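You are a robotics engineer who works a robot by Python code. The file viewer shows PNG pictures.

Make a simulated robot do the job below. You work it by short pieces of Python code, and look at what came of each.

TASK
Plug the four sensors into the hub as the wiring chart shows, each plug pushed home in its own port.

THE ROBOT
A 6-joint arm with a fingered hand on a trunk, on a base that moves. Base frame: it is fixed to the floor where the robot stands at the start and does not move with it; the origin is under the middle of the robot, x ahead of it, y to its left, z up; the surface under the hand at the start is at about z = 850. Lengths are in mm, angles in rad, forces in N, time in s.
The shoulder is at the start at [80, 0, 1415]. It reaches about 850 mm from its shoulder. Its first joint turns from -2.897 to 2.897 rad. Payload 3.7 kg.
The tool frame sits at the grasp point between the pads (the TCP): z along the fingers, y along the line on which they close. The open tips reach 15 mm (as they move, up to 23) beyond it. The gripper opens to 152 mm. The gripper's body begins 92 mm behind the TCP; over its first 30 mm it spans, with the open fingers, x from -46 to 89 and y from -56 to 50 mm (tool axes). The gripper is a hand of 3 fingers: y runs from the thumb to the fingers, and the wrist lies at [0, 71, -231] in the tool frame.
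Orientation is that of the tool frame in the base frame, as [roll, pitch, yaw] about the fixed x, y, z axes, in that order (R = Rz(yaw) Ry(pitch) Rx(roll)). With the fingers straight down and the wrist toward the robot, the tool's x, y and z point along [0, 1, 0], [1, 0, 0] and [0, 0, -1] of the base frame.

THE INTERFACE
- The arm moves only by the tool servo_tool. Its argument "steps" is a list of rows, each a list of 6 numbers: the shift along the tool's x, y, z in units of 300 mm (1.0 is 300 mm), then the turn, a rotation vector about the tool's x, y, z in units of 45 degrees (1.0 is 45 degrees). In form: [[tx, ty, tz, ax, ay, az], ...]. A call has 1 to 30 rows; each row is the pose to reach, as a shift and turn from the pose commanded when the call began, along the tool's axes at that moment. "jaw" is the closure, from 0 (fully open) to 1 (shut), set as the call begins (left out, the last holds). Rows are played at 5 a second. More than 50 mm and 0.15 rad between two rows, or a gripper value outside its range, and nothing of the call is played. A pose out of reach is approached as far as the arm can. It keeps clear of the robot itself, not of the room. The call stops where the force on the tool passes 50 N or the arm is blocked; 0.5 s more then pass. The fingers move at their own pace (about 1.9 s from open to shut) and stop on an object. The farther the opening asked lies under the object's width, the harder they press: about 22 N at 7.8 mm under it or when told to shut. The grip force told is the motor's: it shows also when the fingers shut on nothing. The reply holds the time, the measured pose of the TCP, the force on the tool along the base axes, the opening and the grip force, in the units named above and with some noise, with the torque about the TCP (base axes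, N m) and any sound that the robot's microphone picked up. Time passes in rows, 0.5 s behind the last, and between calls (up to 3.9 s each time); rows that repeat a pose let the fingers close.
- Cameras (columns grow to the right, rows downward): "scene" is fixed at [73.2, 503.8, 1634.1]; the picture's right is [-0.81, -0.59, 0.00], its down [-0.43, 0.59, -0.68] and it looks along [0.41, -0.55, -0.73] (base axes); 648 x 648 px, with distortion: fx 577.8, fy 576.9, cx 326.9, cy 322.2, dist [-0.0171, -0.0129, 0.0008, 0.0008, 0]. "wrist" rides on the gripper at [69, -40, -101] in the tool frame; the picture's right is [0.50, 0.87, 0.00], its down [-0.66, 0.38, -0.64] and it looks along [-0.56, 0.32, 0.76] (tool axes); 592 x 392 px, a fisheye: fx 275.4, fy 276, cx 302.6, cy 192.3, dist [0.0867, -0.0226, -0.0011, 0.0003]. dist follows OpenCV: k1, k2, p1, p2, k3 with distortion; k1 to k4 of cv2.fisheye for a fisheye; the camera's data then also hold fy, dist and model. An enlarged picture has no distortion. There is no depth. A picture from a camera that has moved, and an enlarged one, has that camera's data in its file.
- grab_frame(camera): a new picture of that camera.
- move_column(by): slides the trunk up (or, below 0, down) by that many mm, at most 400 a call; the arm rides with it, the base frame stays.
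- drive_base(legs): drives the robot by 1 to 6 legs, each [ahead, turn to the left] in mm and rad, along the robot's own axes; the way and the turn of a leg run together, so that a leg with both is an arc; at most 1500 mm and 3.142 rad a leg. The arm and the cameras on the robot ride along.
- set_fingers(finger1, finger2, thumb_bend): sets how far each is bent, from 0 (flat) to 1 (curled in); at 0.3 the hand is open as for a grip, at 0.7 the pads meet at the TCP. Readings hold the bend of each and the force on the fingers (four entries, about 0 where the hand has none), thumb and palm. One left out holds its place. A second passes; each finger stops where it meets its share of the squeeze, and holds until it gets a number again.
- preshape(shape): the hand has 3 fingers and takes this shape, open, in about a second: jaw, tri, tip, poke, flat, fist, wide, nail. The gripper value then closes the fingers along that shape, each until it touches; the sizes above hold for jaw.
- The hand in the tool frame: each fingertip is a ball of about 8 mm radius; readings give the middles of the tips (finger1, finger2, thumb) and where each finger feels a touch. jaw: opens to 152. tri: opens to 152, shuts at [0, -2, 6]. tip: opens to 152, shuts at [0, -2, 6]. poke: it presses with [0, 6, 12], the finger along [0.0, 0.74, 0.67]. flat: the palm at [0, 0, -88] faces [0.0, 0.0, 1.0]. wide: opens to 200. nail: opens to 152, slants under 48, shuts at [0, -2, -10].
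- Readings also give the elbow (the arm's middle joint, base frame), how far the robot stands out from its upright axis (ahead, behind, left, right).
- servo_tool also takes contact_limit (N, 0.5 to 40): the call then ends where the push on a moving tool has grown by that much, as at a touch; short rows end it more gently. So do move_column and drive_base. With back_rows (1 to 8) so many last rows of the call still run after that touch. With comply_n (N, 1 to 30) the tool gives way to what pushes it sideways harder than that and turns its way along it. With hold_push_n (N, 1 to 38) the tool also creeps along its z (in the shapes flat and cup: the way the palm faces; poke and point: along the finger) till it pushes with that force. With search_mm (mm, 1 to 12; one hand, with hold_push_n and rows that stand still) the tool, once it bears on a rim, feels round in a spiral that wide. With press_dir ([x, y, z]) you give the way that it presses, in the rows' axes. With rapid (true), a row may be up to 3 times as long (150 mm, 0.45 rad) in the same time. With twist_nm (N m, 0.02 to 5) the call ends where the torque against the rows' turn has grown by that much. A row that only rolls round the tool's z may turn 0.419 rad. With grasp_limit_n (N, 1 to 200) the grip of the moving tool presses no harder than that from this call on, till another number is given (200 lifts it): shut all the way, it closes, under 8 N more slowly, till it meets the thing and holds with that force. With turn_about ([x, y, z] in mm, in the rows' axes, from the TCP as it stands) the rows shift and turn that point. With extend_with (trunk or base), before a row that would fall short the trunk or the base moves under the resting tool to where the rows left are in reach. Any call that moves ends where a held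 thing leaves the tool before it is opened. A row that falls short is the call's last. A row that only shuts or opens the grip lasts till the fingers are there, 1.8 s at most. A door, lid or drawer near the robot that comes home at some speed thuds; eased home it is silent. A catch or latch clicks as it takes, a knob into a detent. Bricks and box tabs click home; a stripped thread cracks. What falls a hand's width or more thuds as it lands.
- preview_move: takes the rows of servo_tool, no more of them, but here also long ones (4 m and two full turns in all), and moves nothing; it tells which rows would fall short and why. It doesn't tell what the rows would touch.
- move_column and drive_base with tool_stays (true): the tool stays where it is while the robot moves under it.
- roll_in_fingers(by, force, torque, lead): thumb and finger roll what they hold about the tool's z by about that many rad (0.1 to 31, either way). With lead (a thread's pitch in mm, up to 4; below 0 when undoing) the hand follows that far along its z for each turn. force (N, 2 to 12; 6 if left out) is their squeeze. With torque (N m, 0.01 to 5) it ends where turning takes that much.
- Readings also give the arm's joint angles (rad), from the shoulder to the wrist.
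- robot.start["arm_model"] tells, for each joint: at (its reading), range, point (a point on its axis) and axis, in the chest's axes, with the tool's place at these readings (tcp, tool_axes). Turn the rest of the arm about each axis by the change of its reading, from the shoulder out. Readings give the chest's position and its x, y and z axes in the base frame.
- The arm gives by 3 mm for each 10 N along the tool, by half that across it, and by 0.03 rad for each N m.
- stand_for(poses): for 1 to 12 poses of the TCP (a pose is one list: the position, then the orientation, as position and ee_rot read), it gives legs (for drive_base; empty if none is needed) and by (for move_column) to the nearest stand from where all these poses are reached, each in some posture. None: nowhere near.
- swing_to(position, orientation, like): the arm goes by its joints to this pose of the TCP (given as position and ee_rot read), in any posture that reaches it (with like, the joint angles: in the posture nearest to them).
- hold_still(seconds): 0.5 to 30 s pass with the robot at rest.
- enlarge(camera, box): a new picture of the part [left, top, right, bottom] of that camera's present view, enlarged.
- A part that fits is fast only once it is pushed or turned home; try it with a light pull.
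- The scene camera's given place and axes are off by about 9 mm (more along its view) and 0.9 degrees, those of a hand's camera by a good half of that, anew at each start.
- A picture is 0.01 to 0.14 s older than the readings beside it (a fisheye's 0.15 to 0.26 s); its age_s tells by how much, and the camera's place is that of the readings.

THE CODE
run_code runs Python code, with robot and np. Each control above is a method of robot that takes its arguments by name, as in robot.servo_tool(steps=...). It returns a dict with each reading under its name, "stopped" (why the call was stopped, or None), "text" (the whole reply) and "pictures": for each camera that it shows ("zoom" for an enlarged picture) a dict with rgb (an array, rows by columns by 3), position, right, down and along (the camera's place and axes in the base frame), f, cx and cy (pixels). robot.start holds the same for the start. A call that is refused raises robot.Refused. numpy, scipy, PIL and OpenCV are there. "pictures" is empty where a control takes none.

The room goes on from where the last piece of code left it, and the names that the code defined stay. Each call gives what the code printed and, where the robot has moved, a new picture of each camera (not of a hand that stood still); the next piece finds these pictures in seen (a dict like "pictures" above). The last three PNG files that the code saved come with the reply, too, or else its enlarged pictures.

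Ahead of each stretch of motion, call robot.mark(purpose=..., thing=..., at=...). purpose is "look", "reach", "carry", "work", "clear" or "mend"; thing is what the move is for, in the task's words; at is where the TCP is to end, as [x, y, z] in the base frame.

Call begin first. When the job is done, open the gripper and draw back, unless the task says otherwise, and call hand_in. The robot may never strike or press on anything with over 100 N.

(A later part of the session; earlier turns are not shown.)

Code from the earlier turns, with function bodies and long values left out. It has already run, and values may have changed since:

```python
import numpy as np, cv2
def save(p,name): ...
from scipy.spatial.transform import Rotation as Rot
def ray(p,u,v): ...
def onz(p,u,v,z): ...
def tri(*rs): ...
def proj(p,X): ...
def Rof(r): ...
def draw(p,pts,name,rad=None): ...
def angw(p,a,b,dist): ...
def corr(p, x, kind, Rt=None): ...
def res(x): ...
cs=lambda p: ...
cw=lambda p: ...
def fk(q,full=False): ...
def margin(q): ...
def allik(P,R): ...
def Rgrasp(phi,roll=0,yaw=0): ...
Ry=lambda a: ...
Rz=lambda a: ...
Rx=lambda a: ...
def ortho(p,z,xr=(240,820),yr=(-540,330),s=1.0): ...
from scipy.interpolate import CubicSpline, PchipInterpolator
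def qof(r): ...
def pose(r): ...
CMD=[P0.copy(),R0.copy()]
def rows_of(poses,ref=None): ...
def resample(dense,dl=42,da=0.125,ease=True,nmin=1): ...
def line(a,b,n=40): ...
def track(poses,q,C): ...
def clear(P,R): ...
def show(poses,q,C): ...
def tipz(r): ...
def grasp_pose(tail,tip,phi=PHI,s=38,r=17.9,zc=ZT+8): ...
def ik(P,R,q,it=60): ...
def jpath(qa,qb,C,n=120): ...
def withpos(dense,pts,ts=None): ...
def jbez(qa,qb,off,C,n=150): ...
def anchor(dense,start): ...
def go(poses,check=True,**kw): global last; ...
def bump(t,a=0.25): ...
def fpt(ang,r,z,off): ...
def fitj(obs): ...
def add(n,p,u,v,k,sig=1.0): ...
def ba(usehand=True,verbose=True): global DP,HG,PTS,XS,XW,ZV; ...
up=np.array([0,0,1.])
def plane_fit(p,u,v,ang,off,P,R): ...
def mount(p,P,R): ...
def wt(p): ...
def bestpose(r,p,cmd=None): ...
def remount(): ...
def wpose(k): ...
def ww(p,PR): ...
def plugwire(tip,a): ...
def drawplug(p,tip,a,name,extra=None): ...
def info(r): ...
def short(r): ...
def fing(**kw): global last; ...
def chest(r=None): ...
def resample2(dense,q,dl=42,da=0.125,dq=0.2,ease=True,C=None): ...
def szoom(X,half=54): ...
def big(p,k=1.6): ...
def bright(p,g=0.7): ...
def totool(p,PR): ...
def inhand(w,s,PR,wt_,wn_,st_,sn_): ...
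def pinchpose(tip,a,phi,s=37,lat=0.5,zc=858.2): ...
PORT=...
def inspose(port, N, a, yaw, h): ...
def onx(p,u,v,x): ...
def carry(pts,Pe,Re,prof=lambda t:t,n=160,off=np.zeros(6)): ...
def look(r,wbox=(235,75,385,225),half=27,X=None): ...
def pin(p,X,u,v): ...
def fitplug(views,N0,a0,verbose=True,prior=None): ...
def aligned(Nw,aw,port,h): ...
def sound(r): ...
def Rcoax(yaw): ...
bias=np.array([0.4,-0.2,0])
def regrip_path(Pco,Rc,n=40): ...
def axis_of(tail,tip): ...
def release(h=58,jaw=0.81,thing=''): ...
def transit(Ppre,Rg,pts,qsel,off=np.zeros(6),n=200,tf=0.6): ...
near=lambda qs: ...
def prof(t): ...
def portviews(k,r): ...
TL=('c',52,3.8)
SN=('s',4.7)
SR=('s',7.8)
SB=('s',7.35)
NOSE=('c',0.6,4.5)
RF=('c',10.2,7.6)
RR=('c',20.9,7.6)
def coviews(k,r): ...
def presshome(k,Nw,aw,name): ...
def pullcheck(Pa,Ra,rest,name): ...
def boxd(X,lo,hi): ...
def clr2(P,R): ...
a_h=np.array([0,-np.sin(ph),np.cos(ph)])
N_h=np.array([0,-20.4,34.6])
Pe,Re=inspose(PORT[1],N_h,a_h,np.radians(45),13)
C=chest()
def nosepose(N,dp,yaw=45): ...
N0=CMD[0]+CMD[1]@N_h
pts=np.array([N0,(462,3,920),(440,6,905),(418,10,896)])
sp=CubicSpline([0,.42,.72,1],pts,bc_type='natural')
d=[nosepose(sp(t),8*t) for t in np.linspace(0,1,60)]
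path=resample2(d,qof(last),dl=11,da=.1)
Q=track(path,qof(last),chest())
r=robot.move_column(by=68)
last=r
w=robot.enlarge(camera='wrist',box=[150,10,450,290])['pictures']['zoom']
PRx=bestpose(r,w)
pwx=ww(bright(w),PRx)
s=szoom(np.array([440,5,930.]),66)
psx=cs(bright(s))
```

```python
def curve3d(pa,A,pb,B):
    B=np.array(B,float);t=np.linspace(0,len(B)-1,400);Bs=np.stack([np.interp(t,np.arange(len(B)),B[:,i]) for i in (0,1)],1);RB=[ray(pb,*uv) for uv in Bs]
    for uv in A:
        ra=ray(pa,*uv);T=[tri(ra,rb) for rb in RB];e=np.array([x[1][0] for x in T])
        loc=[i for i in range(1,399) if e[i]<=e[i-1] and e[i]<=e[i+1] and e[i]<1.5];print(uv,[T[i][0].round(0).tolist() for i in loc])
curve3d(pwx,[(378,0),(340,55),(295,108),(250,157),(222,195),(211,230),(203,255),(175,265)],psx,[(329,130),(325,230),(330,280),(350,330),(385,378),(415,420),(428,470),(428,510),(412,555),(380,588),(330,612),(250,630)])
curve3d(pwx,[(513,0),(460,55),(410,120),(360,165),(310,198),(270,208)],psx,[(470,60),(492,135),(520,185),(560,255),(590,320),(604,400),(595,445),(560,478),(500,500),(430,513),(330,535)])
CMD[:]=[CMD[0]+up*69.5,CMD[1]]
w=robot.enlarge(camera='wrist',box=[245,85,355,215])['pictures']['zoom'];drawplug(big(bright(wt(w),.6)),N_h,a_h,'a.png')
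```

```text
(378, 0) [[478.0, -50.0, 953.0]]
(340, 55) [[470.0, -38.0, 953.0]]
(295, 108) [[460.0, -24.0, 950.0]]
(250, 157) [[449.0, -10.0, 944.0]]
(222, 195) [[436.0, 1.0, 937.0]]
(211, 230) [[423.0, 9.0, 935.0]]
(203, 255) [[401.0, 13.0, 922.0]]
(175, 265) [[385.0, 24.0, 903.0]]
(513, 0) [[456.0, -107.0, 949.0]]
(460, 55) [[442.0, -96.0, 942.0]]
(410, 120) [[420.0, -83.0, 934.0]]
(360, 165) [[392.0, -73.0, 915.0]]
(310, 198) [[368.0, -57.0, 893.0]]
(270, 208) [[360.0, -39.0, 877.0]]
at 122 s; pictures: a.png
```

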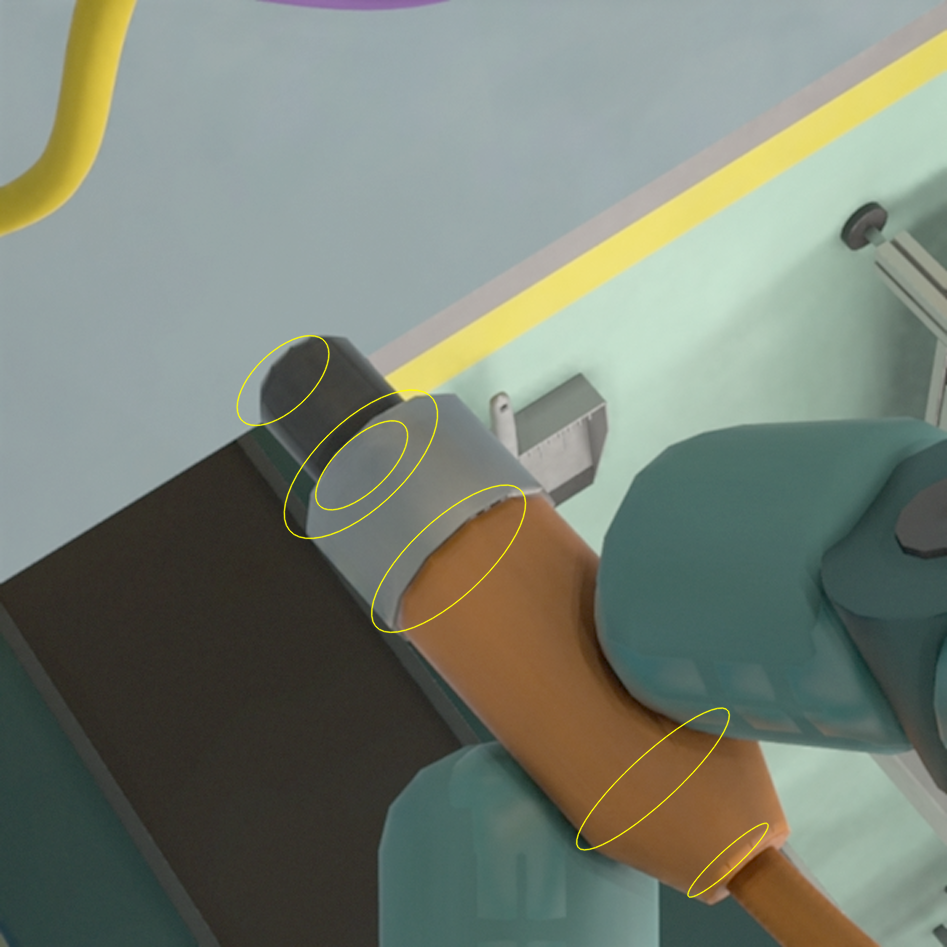

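```python
N0=CMD[0]+CMD[1]@N_h;N1=PORT[1]+[-1.5,-0.5,83]
d=[nosepose(N0+(N1-N0)*t,8*(1-t)) for t in np.linspace(0,1,40)]
path=resample2(d,qof(last),dl=18,da=.1)
robot.mark(purpose='carry',thing='orange plug of sensor B3 to port 1',at=[float(x) for x in Pe])
r=go(path)
r=fing(thumb_bend=0.62)
r=robot.move_column(by=-68);last=r;short(r);info(r);print(r['chest position'])
CMD[0]=CMD[0]-up*68;print(pose(r)[0]-CMD[0])
pw,ps,PR=portviews(1,r)
```

```text
t: 123.5
position: [499.7, 8.2, 1001.7]
ee_rot: [2.321, 0.002, -0.789]
ft_force: [0.0, 0.2, -1.3]
torque: [0.03, 0.02, 0.01]
gripper_width: 45.5
finger_force: 9.3
bend: [0.67, 0.67, 0.48]
finger forces: [9.3, 9.1, 0.0, 0.0, 0.0, 0.0]
fingertips: [[13.6, 8.9, 5.3], [-11.9, 7.4, 6.0], [0.3, -51.1, 6.9]]
touch: [[7.8, 7.8, 5.1], [-6.9, 7.4, 5.7], -]
joint angles: [-0.18, 0.712, 0.0, 0.922, -0.068, -1.737, 2.531]
err [0.74 0.24 1.08] [ 0.07  0.09 -0.21]
t: 124.4
position: [500.1, 8.0, 1001.5]
ee_rot: [2.322, 0.003, -0.787]
ft_force: [-0.6, 0.3, -1.2]
mean force: [0.23, 0.34, -0.25]
torque: [-0.02, -0.02, 0.04]
gripper_width: 19.0
finger_force: 8.8
bend: [0.67, 0.67, 0.62]
finger forces: [9.2, 9.1, 0.0, 0.0, 0.1, 0.1]
fingertips: [[13.6, 8.9, 5.3], [-11.9, 7.4, 6.0], [0.1, -23.3, 6.6]]
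touch: [[7.9, 7.3, 5.5], [-7.4, 7.0, 6.1], -]
joint angles: [-0.18, 0.712, 0.0, 0.923, -0.066, -1.735, 2.529]
tips [[502.7, -8.7, 1004.3], [485.0, 9.8, 1002.8], [508.0, 15.8, 980.0]]
touch [[499.3, -4.0, 1003.1], [488.3, 6.7, 1002.5], None]
t: 125.8
position: [499.0, 7.9, 934.7]
ee_rot: [2.322, 0.003, -0.787]
ft_force: [-1.2, 1.0, 0.5]
torque: [0.01, -0.02, -0.01]
gripper_width: 19.1
finger_force: 9.3
bend: [0.67, 0.67, 0.62]
finger forces: [9.1, 9.1, 0.0, 0.0, 0.0, 0.0]
fingertips: [[13.6, 8.9, 5.3], [-11.9, 7.4, 6.0], [0.1, -23.3, 6.6]]
touch: [[7.8, 7.8, 4.9], [-6.8, 7.0, 6.8], -]
joint angles: [-0.18, 0.709, 0.0, 0.93, -0.068, -1.74, 2.529]
tips [[501.6, -8.8, 937.5], [483.9, 9.7, 936.0], [506.9, 15.7, 913.2]]
touch [[498.2, -3.9, 937.0], [487.3, 5.8, 935.2], None]
[0.7, 0.5, 1396.4]
[ 0.04 -0.06  2.08]
port px [[152.01 246.74]] [[489.57 717.32]]
at 126 s; pictures: scene, wrist, a.png, b.png
```

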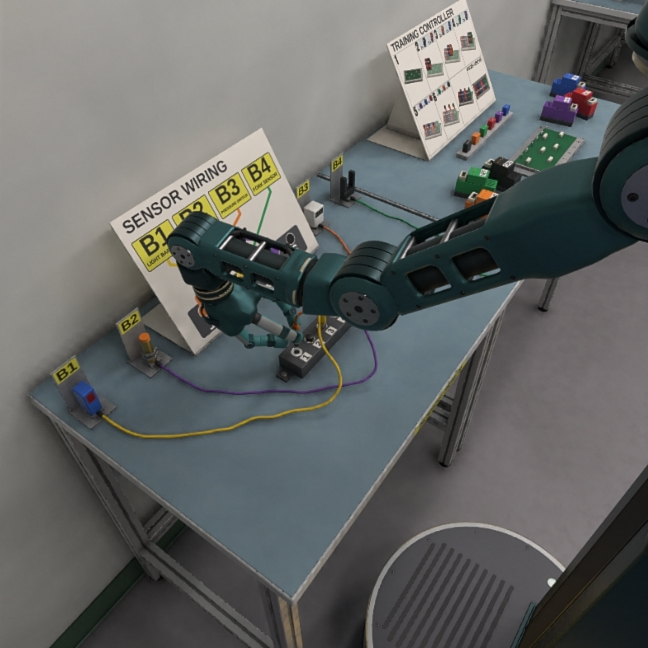

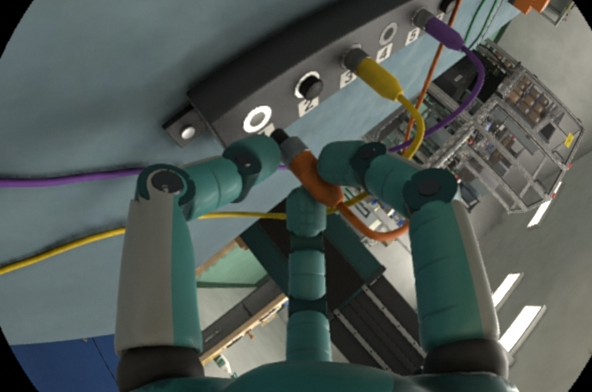

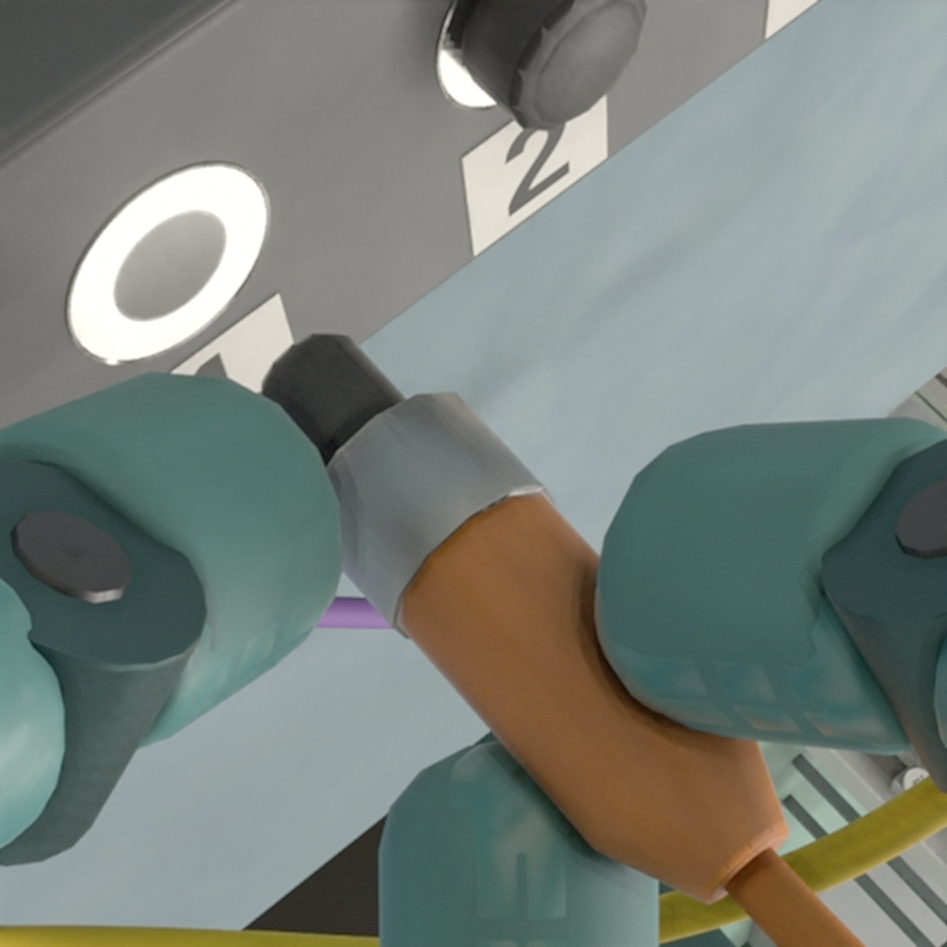

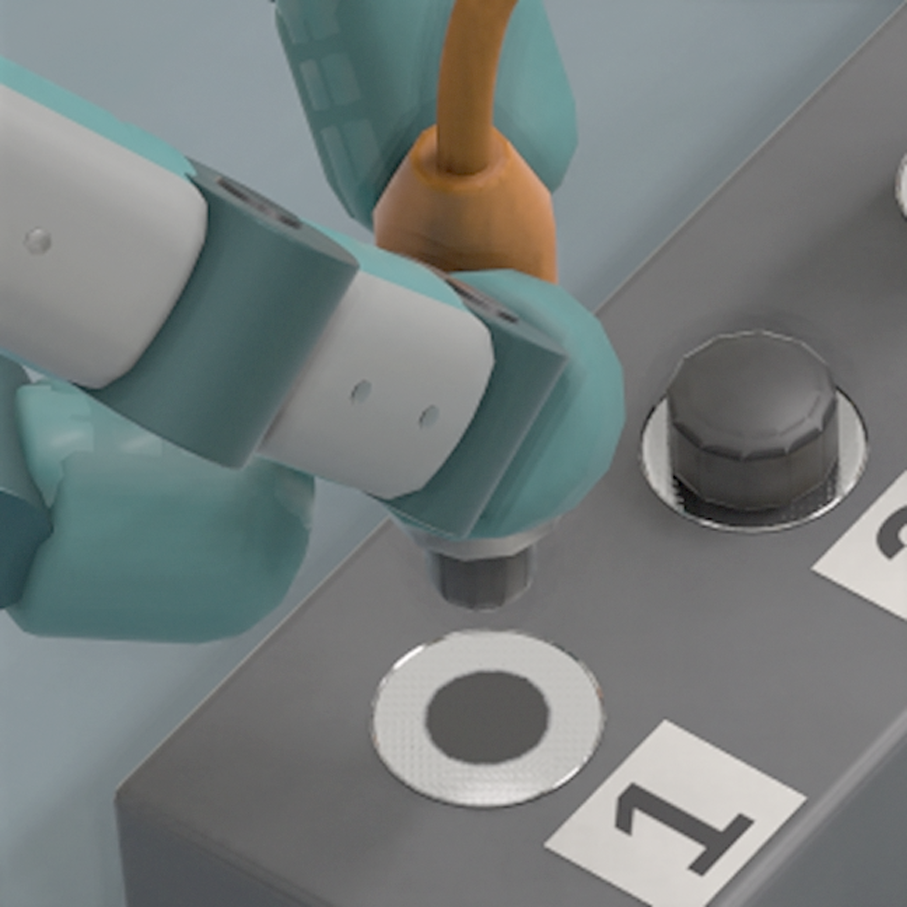

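```python
pw=pin(pw,PORT[1],170.5,264.5);ps=pin(ps,PORT[1],488,717)
vw=(pw,[(SN,[(374,366),(400,394)]),(NOSE,[(262,388),(275,359),(302,339),(330,334)]),(RF,[(333,460),(362,428),(400,402),(435,393)]),(SR,[(490,428),(525,466)]),(RR,[(527,487),(485,502),(440,545),(408,588),(396,618)]),(SB,[(440,676),(500,740),(560,808),(570,523),(595,550)]),(TL,[(788,830),(712,899)])])
vs=(ps,[(NOSE,[(436,590),(455,605),(482,610),(510,604),(530,585)]),(SN,[(428,560),(535,558)]),(RF,[(415,541),(450,556),(490,559),(525,550),(552,528)]),(SB,[(374,220),(556,235),(557,270)]),(TL,[(413,155),(425,180),(460,190),(495,181),(510,152)])])
Nw,aw=fitplug([vw,vs],PR[0]+PR[1]@N_h,PR[1]@a_h)
print('nose-port',Nw-PORT[1],'axis',aw.round(3),'tool',PR[1].T@(Nw-PR[0]),PR[1].T@aw)
drawplug(pw,Nw,aw,'a.png',[PORT[1]]);drawplug(ps,Nw,aw,'b.png',[PORT[1]])
```

```text
pin shift [ 1.04  0.37 -1.63]
pin shift [-0.12 -0.06 -0.02]
rms 0.24 [-0.2 -0.2 -0.4 -0.8 -0.7 -0.2  0.1  0.1  0.1  0.3 -0.1 -0.1 -0.1 -0.2  0.1  0.3  0.2  0.2 -0.1 -0.1 -0.1 -0.1 -0.2  0.   0.2  0.1 -0.  -0.1 -0.1
 -0.4 -0.1  0.4  0.4  0.3  0.1  0.2 -0.  -0.  -0.  -0.1 -0.2 -0.  -0.1 -0.1]
nose-port [ 1.24 -1.57 16.08] axis [ 0.02 -0.01 -1.  ] tool [  2.38 -21.22  33.66] [ 0.02 -0.74  0.68]
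at 126 s; pictures: a.png, b.png
```

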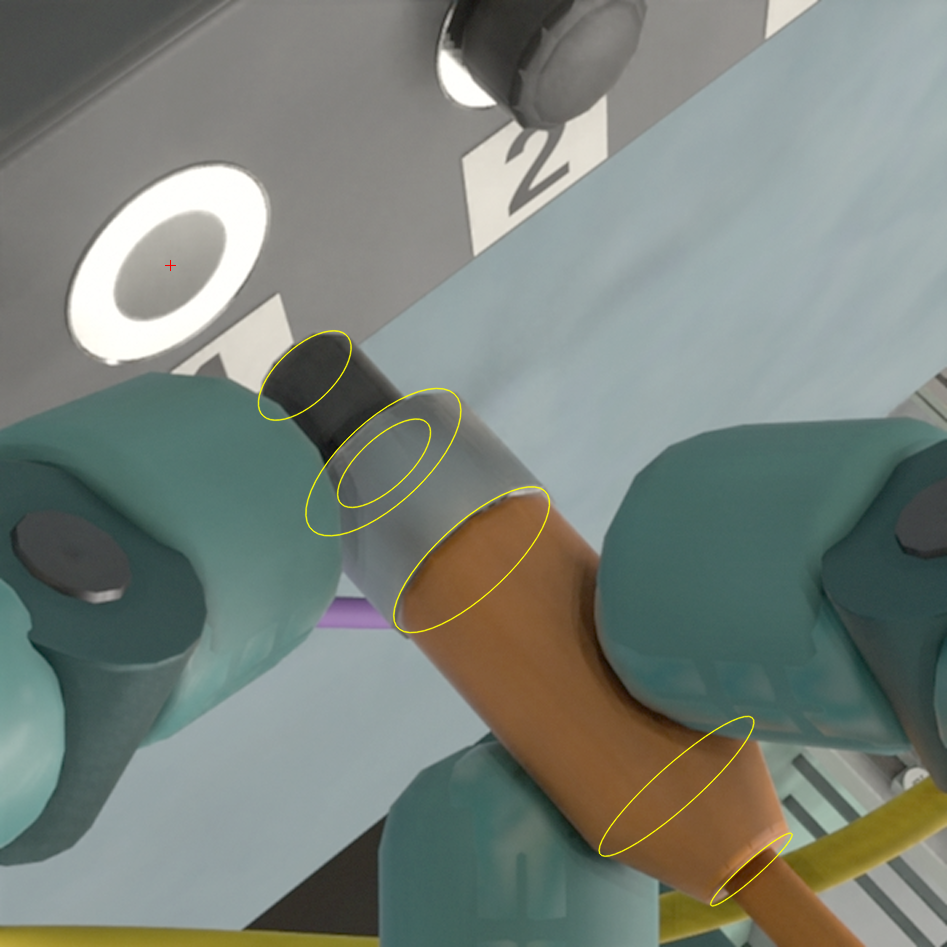

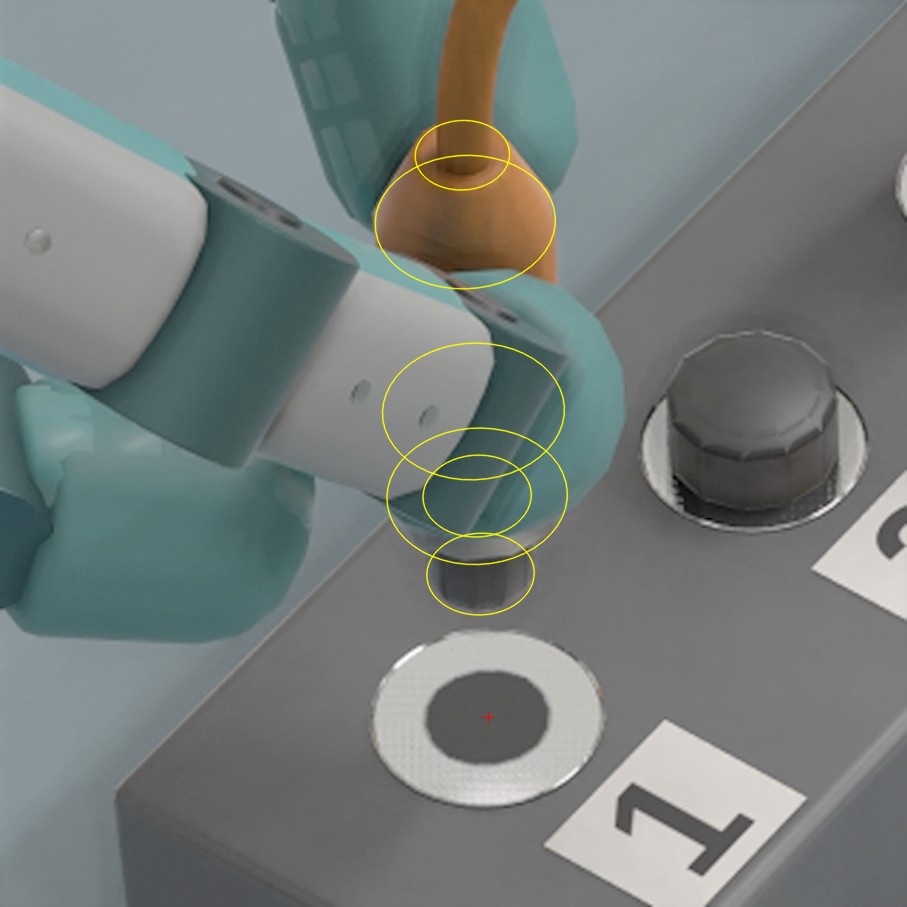

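```python
import inspect
Pa,Ra=aligned(Nw,aw,PORT[1],0)
print(Pa)
robot.mark(purpose="work",thing="orange sensor's plug into port 1",at=[float(x) for x in Pa-up*5.6])
r=go([(Pa+up*z,Ra) for z in (11,7,4,2,0.5,-1,-2.5,-4,-5.2,-6.4,-7.5,-8.5)],contact_limit=6.5)
print(r['text'])
pw,ps,PR=portviews(1,r)
```

```text
[498.47   9.24 916.49]
t: 129.0
position: [499.6, 8.4, 912.2]
ee_rot: [2.318, 0.019, -0.784]
ft_force: [0.5, -0.4, 0.9]
torque: [-0.04, -0.02, 0.03]
gripper_width: 19.1
finger_force: 9.0
bend: [0.67, 0.67, 0.62]
finger forces: [9.6, 9.2, 0.0, 0.1, 0.1, 0.0]
fingertips: [[13.6, 8.9, 5.3], [-12.8, 6.6, 5.1], [0.1, -23.3, 6.6]]
touch: [[8.7, 8.9, 4.7], [-6.9, 6.6, 4.7], -]
joint angles: [-0.178, 0.744, 0.0, 0.778, -0.056, -1.639, 2.532]
stopped in row 12: the force on the tool changed by as much as was asked; the commanded pose now lies on the row's line, as far along as the tool got
err [ 1.13 -0.84  4.21] [ 0.21 -0.26  0.08]
t: 129.0
position: [499.6, 8.4, 912.2]
ee_rot: [2.318, 0.019, -0.784]
ft_force: [0.5, -0.4, 0.9]
torque: [-0.04, -0.02, 0.03]
gripper_width: 19.1
finger_force: 9.0
shape: fingers
bend: [0.67, 0.67, 0.62]
finger forces: [9.6, 9.2, 0.0, 0.1, 0.1, 0.0]
fingertips: [[13.6, 8.9, 5.3], [-12.8, 6.6, 5.1], [0.1, -23.3, 6.6]]
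touch: [[8.7, 8.9, 4.7], [-6.9, 6.6, 4.7], -]
joint angles: [-0.178, 0.744, 0.0, 0.778, -0.056, -1.639, 2.532]
elbow: [333.3, 45.6, 1163.8]
joints allow a turn about the tool's z of: [0.524, -0.349]
trunk travel left (down, up): [-756.0, 84.0]
robot x, y, heading: [1.1, 0.9, 0.003]
stands out: [657.0, 268.0, 304.0, 304.0]
chest position: [0.5, 0.5, 1396.4]
chest axes: [[1.0, 0.0, 0.0001], [0.0, 1.0, 0.0], [-0.0001, 0.0, 1.0]]
stopped in row 12: the force on the tool changed by as much as was asked; the commanded pose now lies on the row's line, as far along as the tool got
port px [[324.08 412.28]] [[489.57 717.32]]
at 129 s; pictures: scene, wrist, a.png, b.png
```

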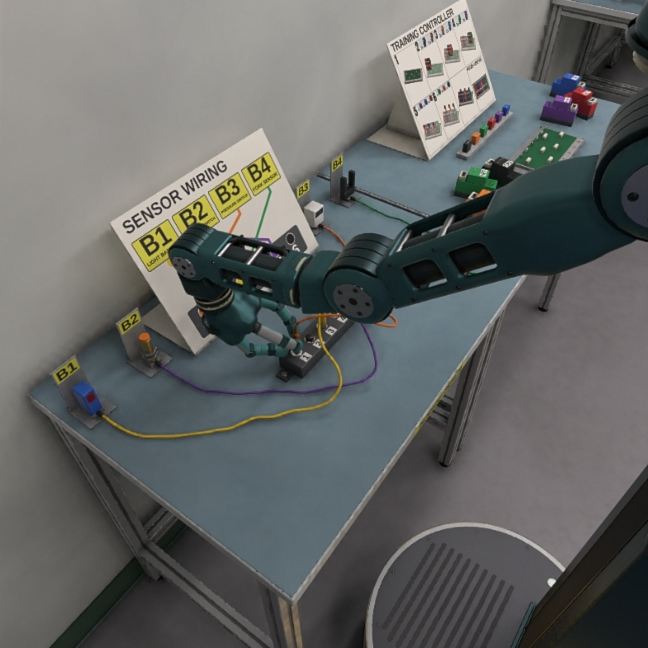

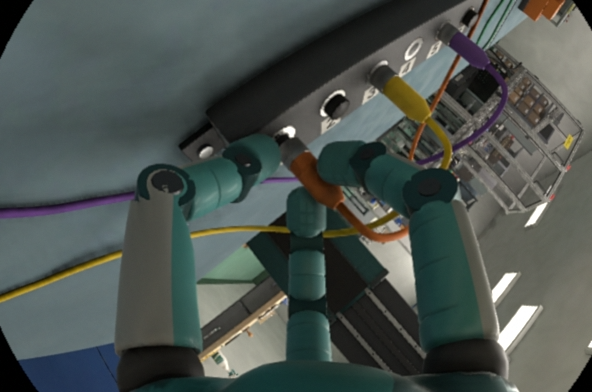

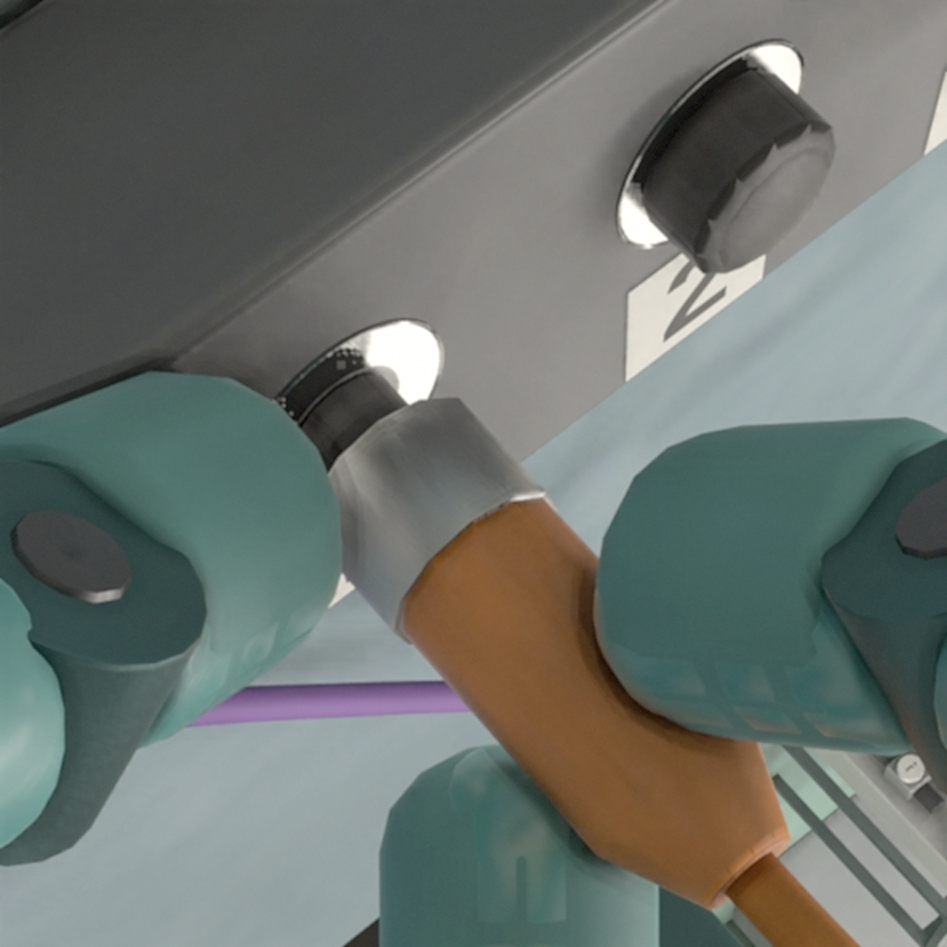

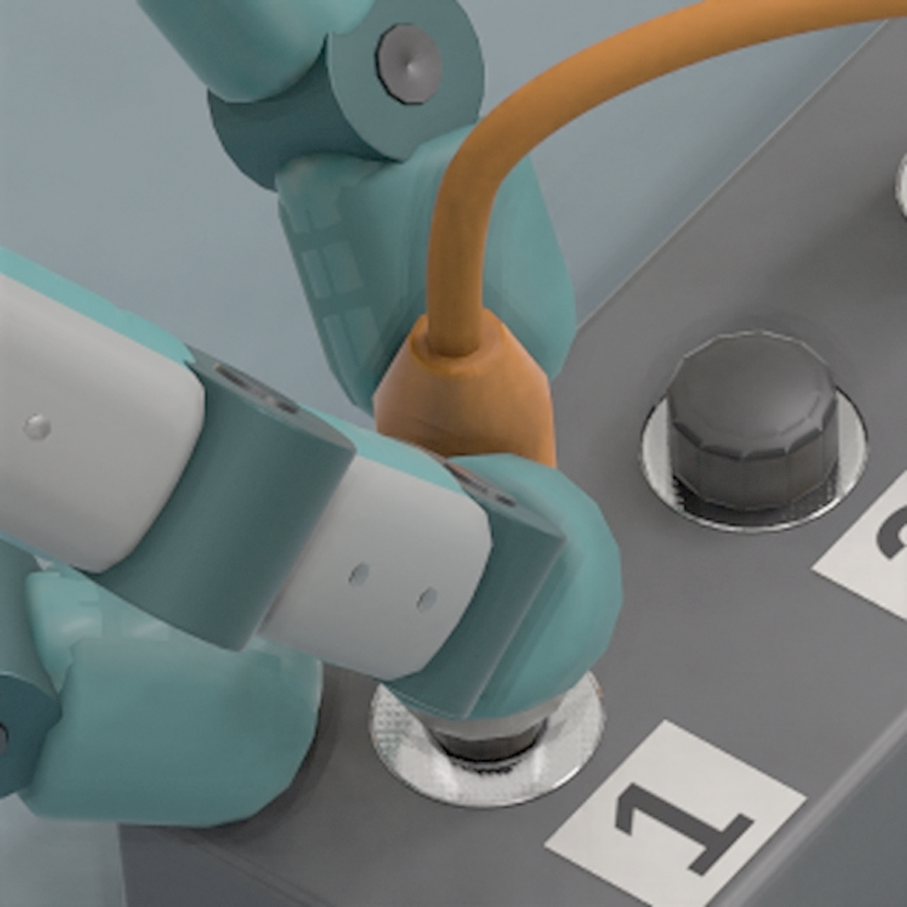

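```python
N0=PORT[1]+np.array([0,0,-4.5]); a0=np.array([0,0,-1.])
im=drawplug(pw,N0,a0,'a.png') if False else None
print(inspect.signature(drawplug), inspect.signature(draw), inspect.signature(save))
res=fitplug([(pw,[('RF',[(330,468),(362,432),(412,403),(455,398)]),('SR',[(490,430),(528,472)]),('RR',[(545,497),(500,505),(445,548),(410,592),(403,632)]),('SB',[(445,683),(510,755),(570,828),(570,530),(595,556)]),('TL',[(788,835),(715,905)]),('SN',[(385,378),(405,400)])]),
 (ps,[('TL',[(415,325),(497,325)]),('SB',[(374,410),(553,410),(555,455)])])],N0,a0)
print(res)
```

```text
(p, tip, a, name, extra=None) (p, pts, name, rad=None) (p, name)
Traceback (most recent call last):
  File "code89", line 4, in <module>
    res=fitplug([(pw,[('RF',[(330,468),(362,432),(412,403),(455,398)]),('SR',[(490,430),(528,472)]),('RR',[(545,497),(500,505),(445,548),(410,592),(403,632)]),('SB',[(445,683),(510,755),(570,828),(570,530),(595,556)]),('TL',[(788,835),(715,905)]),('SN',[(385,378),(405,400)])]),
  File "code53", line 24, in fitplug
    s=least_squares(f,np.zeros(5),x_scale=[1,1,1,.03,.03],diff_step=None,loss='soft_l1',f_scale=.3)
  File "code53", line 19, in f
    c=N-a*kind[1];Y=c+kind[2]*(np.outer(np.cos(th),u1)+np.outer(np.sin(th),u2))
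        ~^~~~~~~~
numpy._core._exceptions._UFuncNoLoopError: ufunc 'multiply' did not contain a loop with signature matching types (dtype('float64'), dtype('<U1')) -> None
at 129 s; pictures: none, as the robot has not moved
```

```python
print(NOSE,RF,RR,TL,SN,SR,SB)
res=fitplug([(pw,[(RF,[(330,468),(362,432),(412,403),(455,398)]),(SR,[(490,430),(528,472)]),(RR,[(545,497),(500,505),(445,548),(410,592),(403,632)]),(SB,[(445,683),(510,755),(570,828),(570,530),(595,556)]),(TL,[(788,835),(715,905)]),(SN,[(385,378),(405,400)])]),
 (ps,[(TL,[(415,325),(497,325)]),(SB,[(374,410),(553,410),(555,455)])])],N0,a0)
print(res)
N1,a1=res[:2]
print(N1-PORT[1],a1)
```

```text
('c', 0.6, 4.5) ('c', 10.2, 7.6) ('c', 20.9, 7.6) ('c', 52, 3.8) ('s', 4.7) ('s', 7.8) ('s', 7.35)
rms 0.17 [-0.1 -0.1  0.  -0.1  0.  -0.   0.1  0.1  0.2  0.2  0.4 -0.  -0.1  0.1 -0.3 -0.2 -0.4 -0.2  0.1  0.   0.2  0.   0.  -0.  -0.1]
(array([492.74,   0.02, 876.54]), array([-0.02,  0.  , -1.  ]))
[ 0.34 -0.38 -2.56] [-0.02  0.   -1.  ]
at 129 s; pictures: none, as the robot has not moved
```

```python
def proj(p,X):
    X=np.atleast_2d(X)-np.array(p['position']); z=X@np.array(p['along'])
    return np.c_[p['cx']+p['f']*(X@np.array(p['right']))/z, p['cy']+p['f']*(X@np.array(p['down']))/z]
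P2=(PORT[1]+PORT[3])/2
print(proj(pw,P2),proj(pw,PORT[1]),proj(ps,P2),proj(ps,PORT[1]))
th=np.linspace(0,2*np.pi,40)
ring=lambda C,rr:C+np.c_[rr*np.cos(th),rr*np.sin(th),0*th]
from PIL import Image, ImageDraw
def ov(p,curves,name,g=1.0):
    im=Image.fromarray(np.clip((p['rgb']/255.)**0.6*255*g,0,255).astype(np.uint8)); d=ImageDraw.Draw(im)
    for c,col in curves:
        d.line([tuple(x) for x in proj(p,c)],fill=col,width=1)
    im.save(name)
def plugcurves(N,a):
    u1=np.cross(a,[1,0,0]);u1/=np.linalg.norm(u1);u2=np.cross(a,u1)
    return [(N-a*s+rr*(np.outer(np.cos(th),u1)+np.outer(np.sin(th),u2)),(0,255,0)) for _,s,rr in (NOSE,RF,RR,TL)]
ov(pw,[(ring(PORT[1],9.5),(255,0,0)),(ring(P2,9.5),(255,0,0)),(ring(PORT[1],4.8),(255,0,0))]+plugcurves(N1,a1),'a.png')
```

```text
[[694.7  138.87]] [[324.08 412.28]] [[753.98 445.6 ]] [[489.57 717.32]]
at 129 s; pictures: a.png
```

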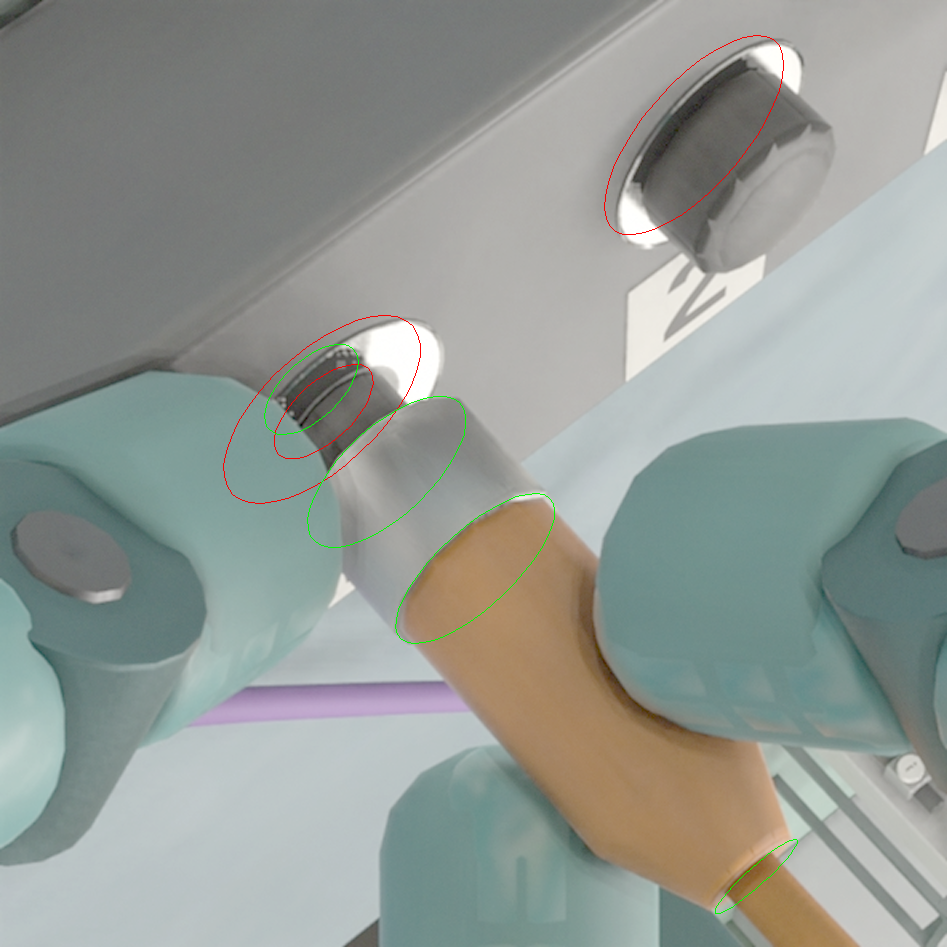

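```python
pw2=pin(pw,P2,694.7+16,138.9+7); ps2=pin(ps,PORT[1],488,717)
res=fitplug([(pw2,[(RF,[(330,468),(362,432),(412,403),(455,398)]),(SR,[(490,430),(528,472)]),(RR,[(545,497),(500,505),(445,548),(410,592),(403,632)]),(SB,[(445,683),(510,755),(570,828),(570,530),(595,556)]),(TL,[(788,835),(715,905)]),(SN,[(385,378),(405,400)])]),
 (ps2,[(TL,[(415,325),(497,325)]),(SB,[(374,410),(553,410),(555,455)])])],N0,a0)
N1,a1=res[:2]
print(N1-PORT[1],a1, CMD[0]-Pa)
```

```text
pin shift [ 0.27  0.67 -1.21]
pin shift [-0.12 -0.06 -0.02]
rms 0.18 [-0.1 -0.2  0.  -0.1  0.1 -0.   0.1  0.1  0.2  0.2  0.4 -0.  -0.1  0.1 -0.2 -0.2 -0.3  0.1 -0.  -0.   0.2  0.5 -0.   0.  -0.1]
[-0.04  0.02 -4.14] [-0.01 -0.   -1.  ] [ 1.13 -0.84 -4.29]
at 129 s; pictures: none, as the robot has not moved
```

```python
CMD[:]=[Pa-up*5.8,Ra.copy()]
Rc=Rcoax(np.radians(45)); Pco=PORT[1]+bias+up*39.2
path=resample2(regrip_path(Pco,Rc),qof(last),dl=4,da=.12,dq=.17)
print(len(path))
robot.mark(purpose="reach",thing="orange sensor's plug standing in port 1",at=[float(x) for x in Pco])
r=go([(CMD[0]+up*0.8,CMD[1].copy())]+path,jaw=0.81)
print(r['text'])
pw,ps,PR=coviews(1,r)
```

```text
10
t: 131.6
position: [492.6, -0.2, 918.9]
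ee_rot: [-3.137, -0.003, -0.78]
ft_force: [1.5, 0.3, 0.0]
torque: [0.04, -0.01, 0.0]
gripper_width: 26.8
finger_force: 0.1
bend: [0.63, 0.63, 0.63]
finger forces: [0.1, 0.1, 0.0, 0.0, 0.1, 0.1]
fingertips: [[18.9, 11.6, 5.4], [-18.9, 11.1, 7.2], [-0.2, -23.0, 5.1]]
joint angles: [0.14, 0.234, 0.0, 1.768, 0.543, -1.536, 2.323]
err [-0.2 -0.4  0.6] [ 0.07 -0.31  0.31]
t: 131.6
position: [492.6, -0.2, 918.9]
ee_rot: [-3.137, -0.003, -0.78]
ft_force: [1.5, 0.3, 0.0]
torque: [0.04, -0.01, 0.0]
gripper_width: 26.8
finger_force: 0.1
shape: jaw
bend: [0.63, 0.63, 0.63]
finger forces: [0.1, 0.1, 0.0, 0.0, 0.1, 0.1]
fingertips: [[18.9, 11.6, 5.4], [-18.9, 11.1, 7.2], [-0.2, -23.0, 5.1]]
joint angles: [0.14, 0.234, 0.0, 1.768, 0.543, -1.536, 2.323]
elbow: [192.0, -15.3, 1071.3]
joints allow a turn about the tool's z of: [0.524, -0.873]
trunk travel left (down, up): [-756.0, 84.0]
robot x, y, heading: [1.1, 0.9, 0.003]
stands out: [600.0, 268.0, 304.0, 304.0]
chest position: [0.4, 0.5, 1396.4]
chest axes: [[1.0, 0.0, 0.0001], [0.0, 1.0, 0.0], [-0.0001, 0.0, 1.0]]
port px [[407.13 213.52]] [[489.57 717.32]]
at 132 s; pictures: scene, wrist, a.png, b.png
```

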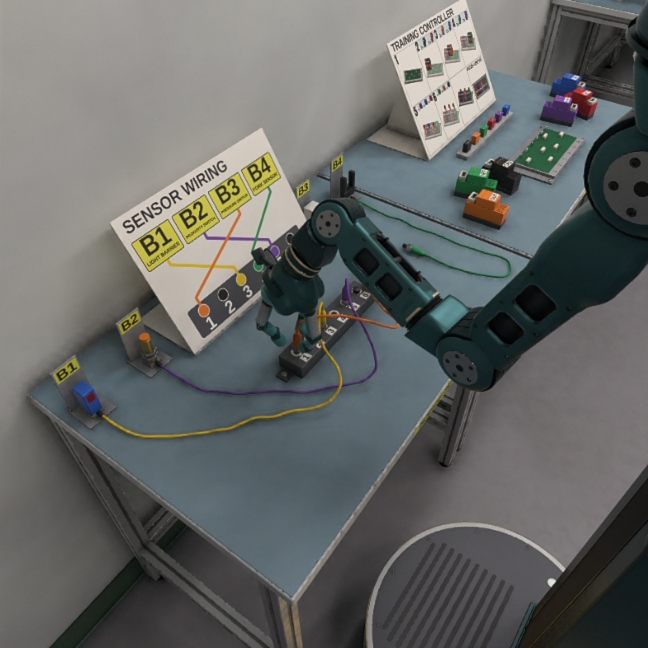

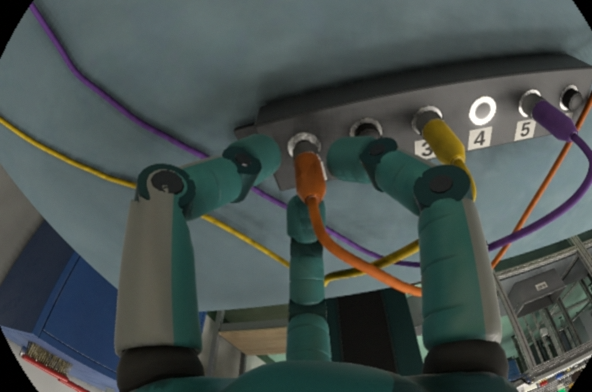

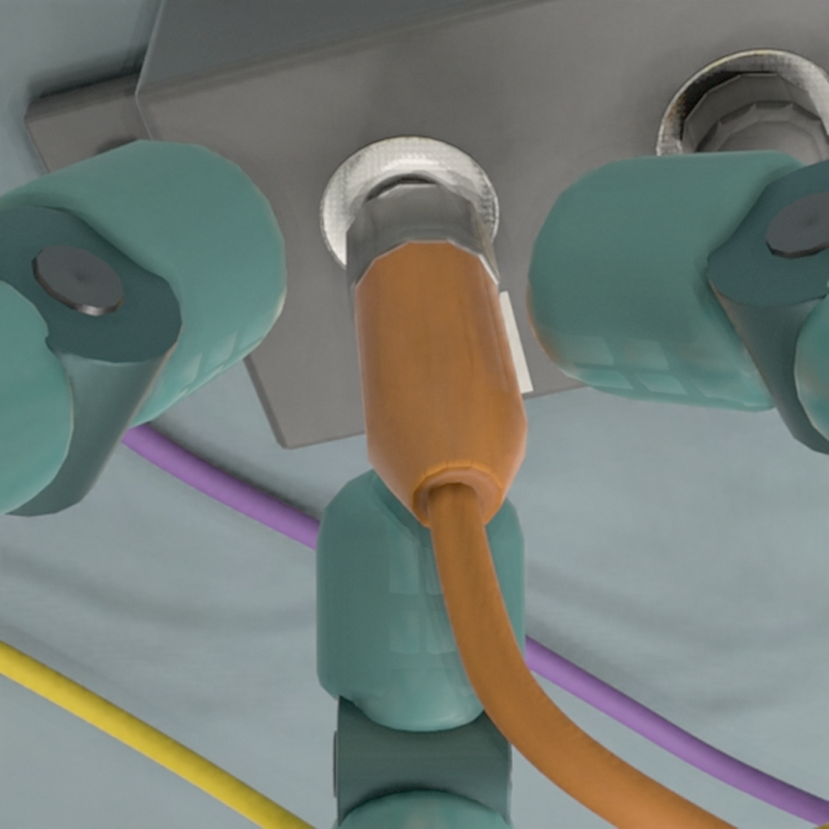

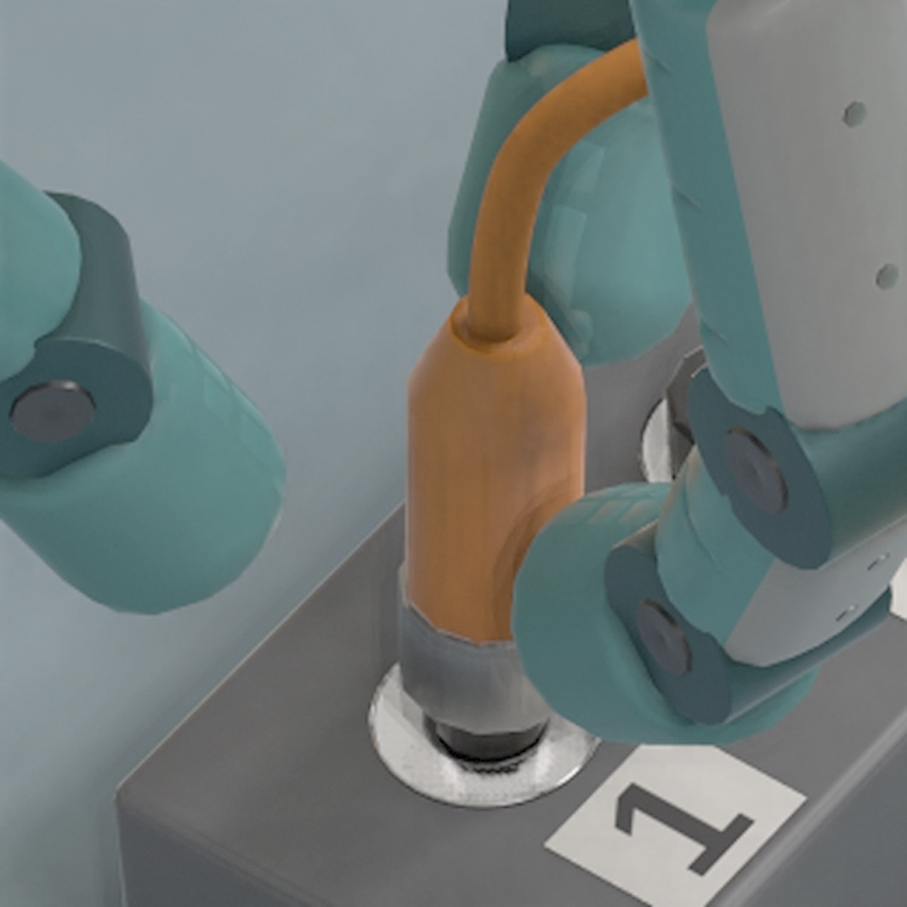

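```python
pw2=pin(pw,PORT[1],410,212); ps2=pin(ps,PORT[1],488,717)
res=fitplug([(pw2,[(RF,[(380,194),(410,181),(440,184),(465,198)]),(SR,[(347,255),(490,245)]),(RR,[(357,283),(378,255),(410,242),(450,242),(480,258),(498,281)]),(SB,[(359,340),(366,440),(505,330),(525,420)]),(TL,[(415,497),(455,465),(502,490)])]),
 (ps2,[(TL,[(452,322),(545,322),(497,352)]),(SB,[(408,400),(406,500),(585,390),(585,480)]),(RR,[(405,600),(440,628),(475,641),(505,642)]),(RF,[(405,690),(440,720),(480,733),(520,730)]),(SN,[(438,735),(547,728)])])],N0,a0)
Nw,aw=res[:2]
print(Nw-PORT[1],aw, np.degrees(np.arccos(-aw[2])))
```

```text
pin shift [-0.06  0.35  0.08]
pin shift [-0.12 -0.06 -0.02]
rms 0.21 [ 0.1 -0.3 -0.2 -0.  -0.3 -0.1  0.3  0.2  0.4  0.3  0.3 -0.1 -0.3 -0.1 -0.1 -0.1  0.2 -0.1 -0.2 -0.2 -0.  -0.5  0.1  0.2 -0.2 -0.  -0.3  0.2  0.1
  0.1 -0.3 -0.1 -0.1 -0.  -0.1 -0.1]
[-0.45  0.2  -3.75] [ 0.01  0.07 -1.  ] 3.8790830006508954
at 132 s; pictures: none, as the robot has not moved
```

```python
out=presshome(1,Nw,aw,"orange sensor's plug in port 1")
```

```text
t: 133.0
position: [493.3, 0.7, 917.5]
ee_rot: [-3.141, -0.003, -0.781]
ft_force: [0.2, -0.6, 0.2]
mean force: [-0.39, 0.1, 0.41]
torque: [0.0, 0.02, 0.01]
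gripper_width: 8.7
finger_force: 15.5
bend: [0.67, 0.67, 0.68]
finger forces: [14.0, 15.3, 0.0, 0.0, 13.4, 0.0]
fingertips: [[11.8, 6.5, 5.7], [-11.8, 7.3, 6.0], [0.2, -9.8, 5.8]]
touch: [[6.9, 4.8, 5.5], [-6.7, 4.2, 6.8], [-0.4, -4.6, 6.5]]
joint angles: [0.138, 0.234, 0.0, 1.766, 0.541, -1.536, 2.323]
err [ 0.5  0.5 -0.8] [-0.1  -0.15  0.25]
t: 135.4
position: [494.0, 2.4, 911.0]
ee_rot: [3.093, -0.039, -0.779]
ft_force: [-3.1, 0.5, 16.9]
torque: [0.01, 0.09, -0.01]
gripper_width: 9.5
finger_force: 22.1
bend: [0.68, 0.68, 0.68]
finger forces: [22.9, 26.6, 0.1, 0.1, 22.2, 0.0]
fingertips: [[10.6, 6.9, 5.0], [-11.8, 7.3, 6.0], [-0.7, -9.8, 5.2]]
touch: [[6.3, 3.8, 5.1], [-7.1, 3.9, 6.0], [0.0, -5.5, 4.7]]
joint angles: [0.091, 0.241, 0.0, 1.733, 0.466, -1.51, 2.33]
heard: snap
err [ 0.23 -0.45  8.24] [ 0.27 -0.32  0.32]
depth [ 0.23 -0.45 -7.21] rest 6.253586239593574
at 135 s; pictures: scene, wrist
```

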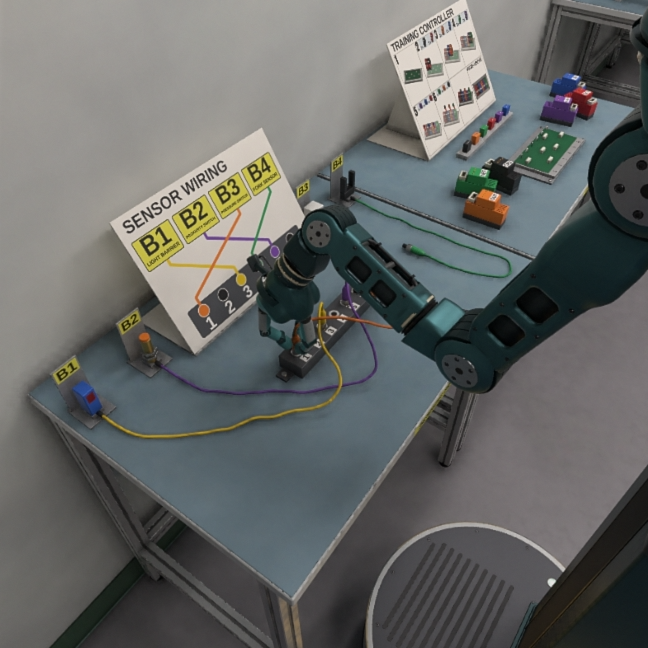

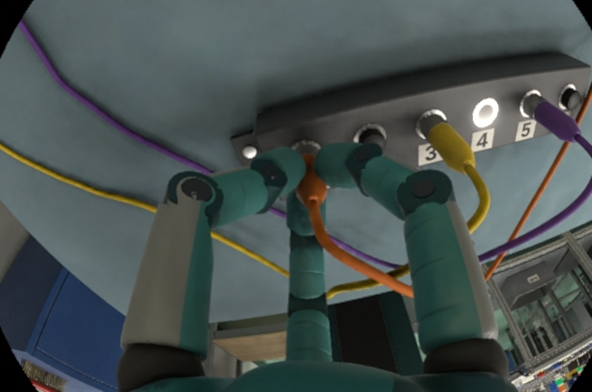

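```python
pullcheck(*out,"orange sensor's plug in port 1")
```

```text
t: 137.1
position: [493.9, 2.3, 912.7]
ee_rot: [3.089, -0.032, -0.779]
ft_force: [-1.1, 0.7, 0.1]
torque: [0.02, 0.01, 0.0]
gripper_width: 8.9
finger_force: 15.1
bend: [0.67, 0.67, 0.68]
finger forces: [13.8, 14.6, 0.1, 0.1, 12.3, 0.1]
fingertips: [[12.0, 7.2, 5.9], [-11.8, 7.3, 6.0], [0.1, -10.9, 4.5]]
touch: [[6.7, 4.5, 6.1], [-6.7, 4.3, 7.0], [-0.1, -4.6, 5.8]]
joint angles: [0.093, 0.241, 0.0, 1.747, 0.464, -1.527, 2.339]
err [ 0.13 -0.55 -1.56] [0.39 0.13 0.31]
depth [ 0.13 -0.55 -5.51]
at 137 s; pictures: scene, wrist
```

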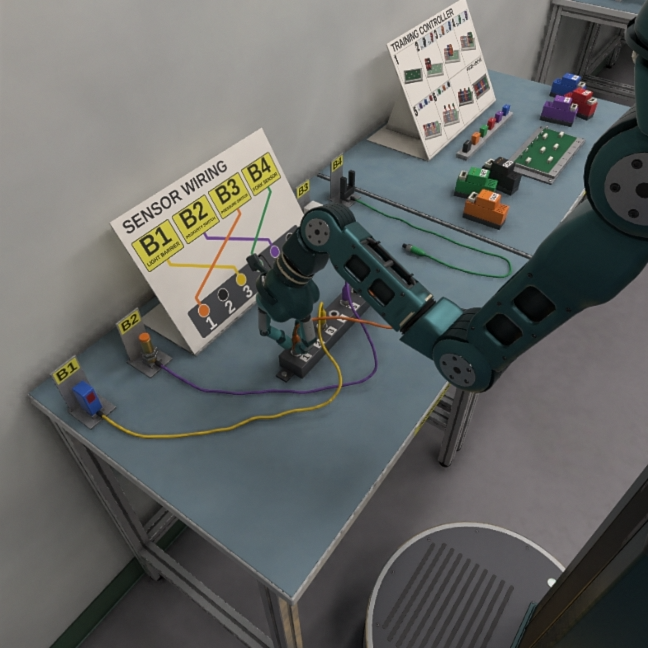

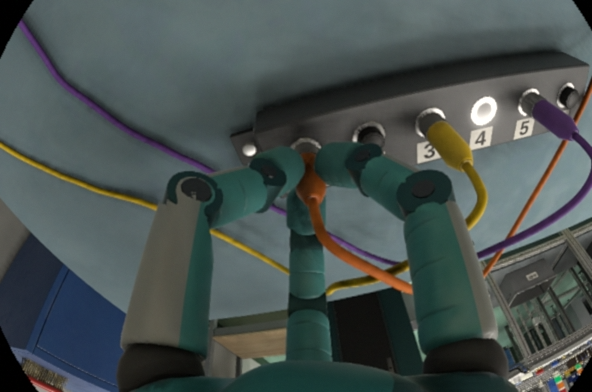

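```python
robot.mark(purpose="work",thing="light pull on orange sensor's plug in port 1",at=[float(x) for x in CMD[0]+up*1.8])
P0,R0=CMD[0].copy(),CMD[1].copy()
r=go([(P0+up*z,R0) for z in (0.9,1.8,1.8,1.8)])
```

```text
t: 138.4
position: [494.1, 1.3, 914.0]
ee_rot: [3.089, -0.032, -0.779]
ft_force: [-2.5, 1.0, -5.2]
mean force: [-1.29, 0.35, -4.15]
torque: [0.03, 0.06, 0.01]
gripper_width: 8.7
finger_force: 22.0
bend: [0.68, 0.67, 0.68]
finger forces: [19.2, 19.9, 0.0, 0.0, 16.8, 0.0]
fingertips: [[11.0, 6.5, 5.6], [-11.8, 7.3, 6.0], [0.2, -9.9, 5.3]]
touch: [[7.1, 3.7, 5.0], [-6.9, 3.7, 6.1], [-0.1, -5.4, 5.6]]
joint angles: [0.093, 0.241, 0.0, 1.749, 0.464, -1.531, 2.339]
err [ 0.33 -1.55 -2.06] [0.39 0.13 0.31]
at 138 s; pictures: scene, wrist
```

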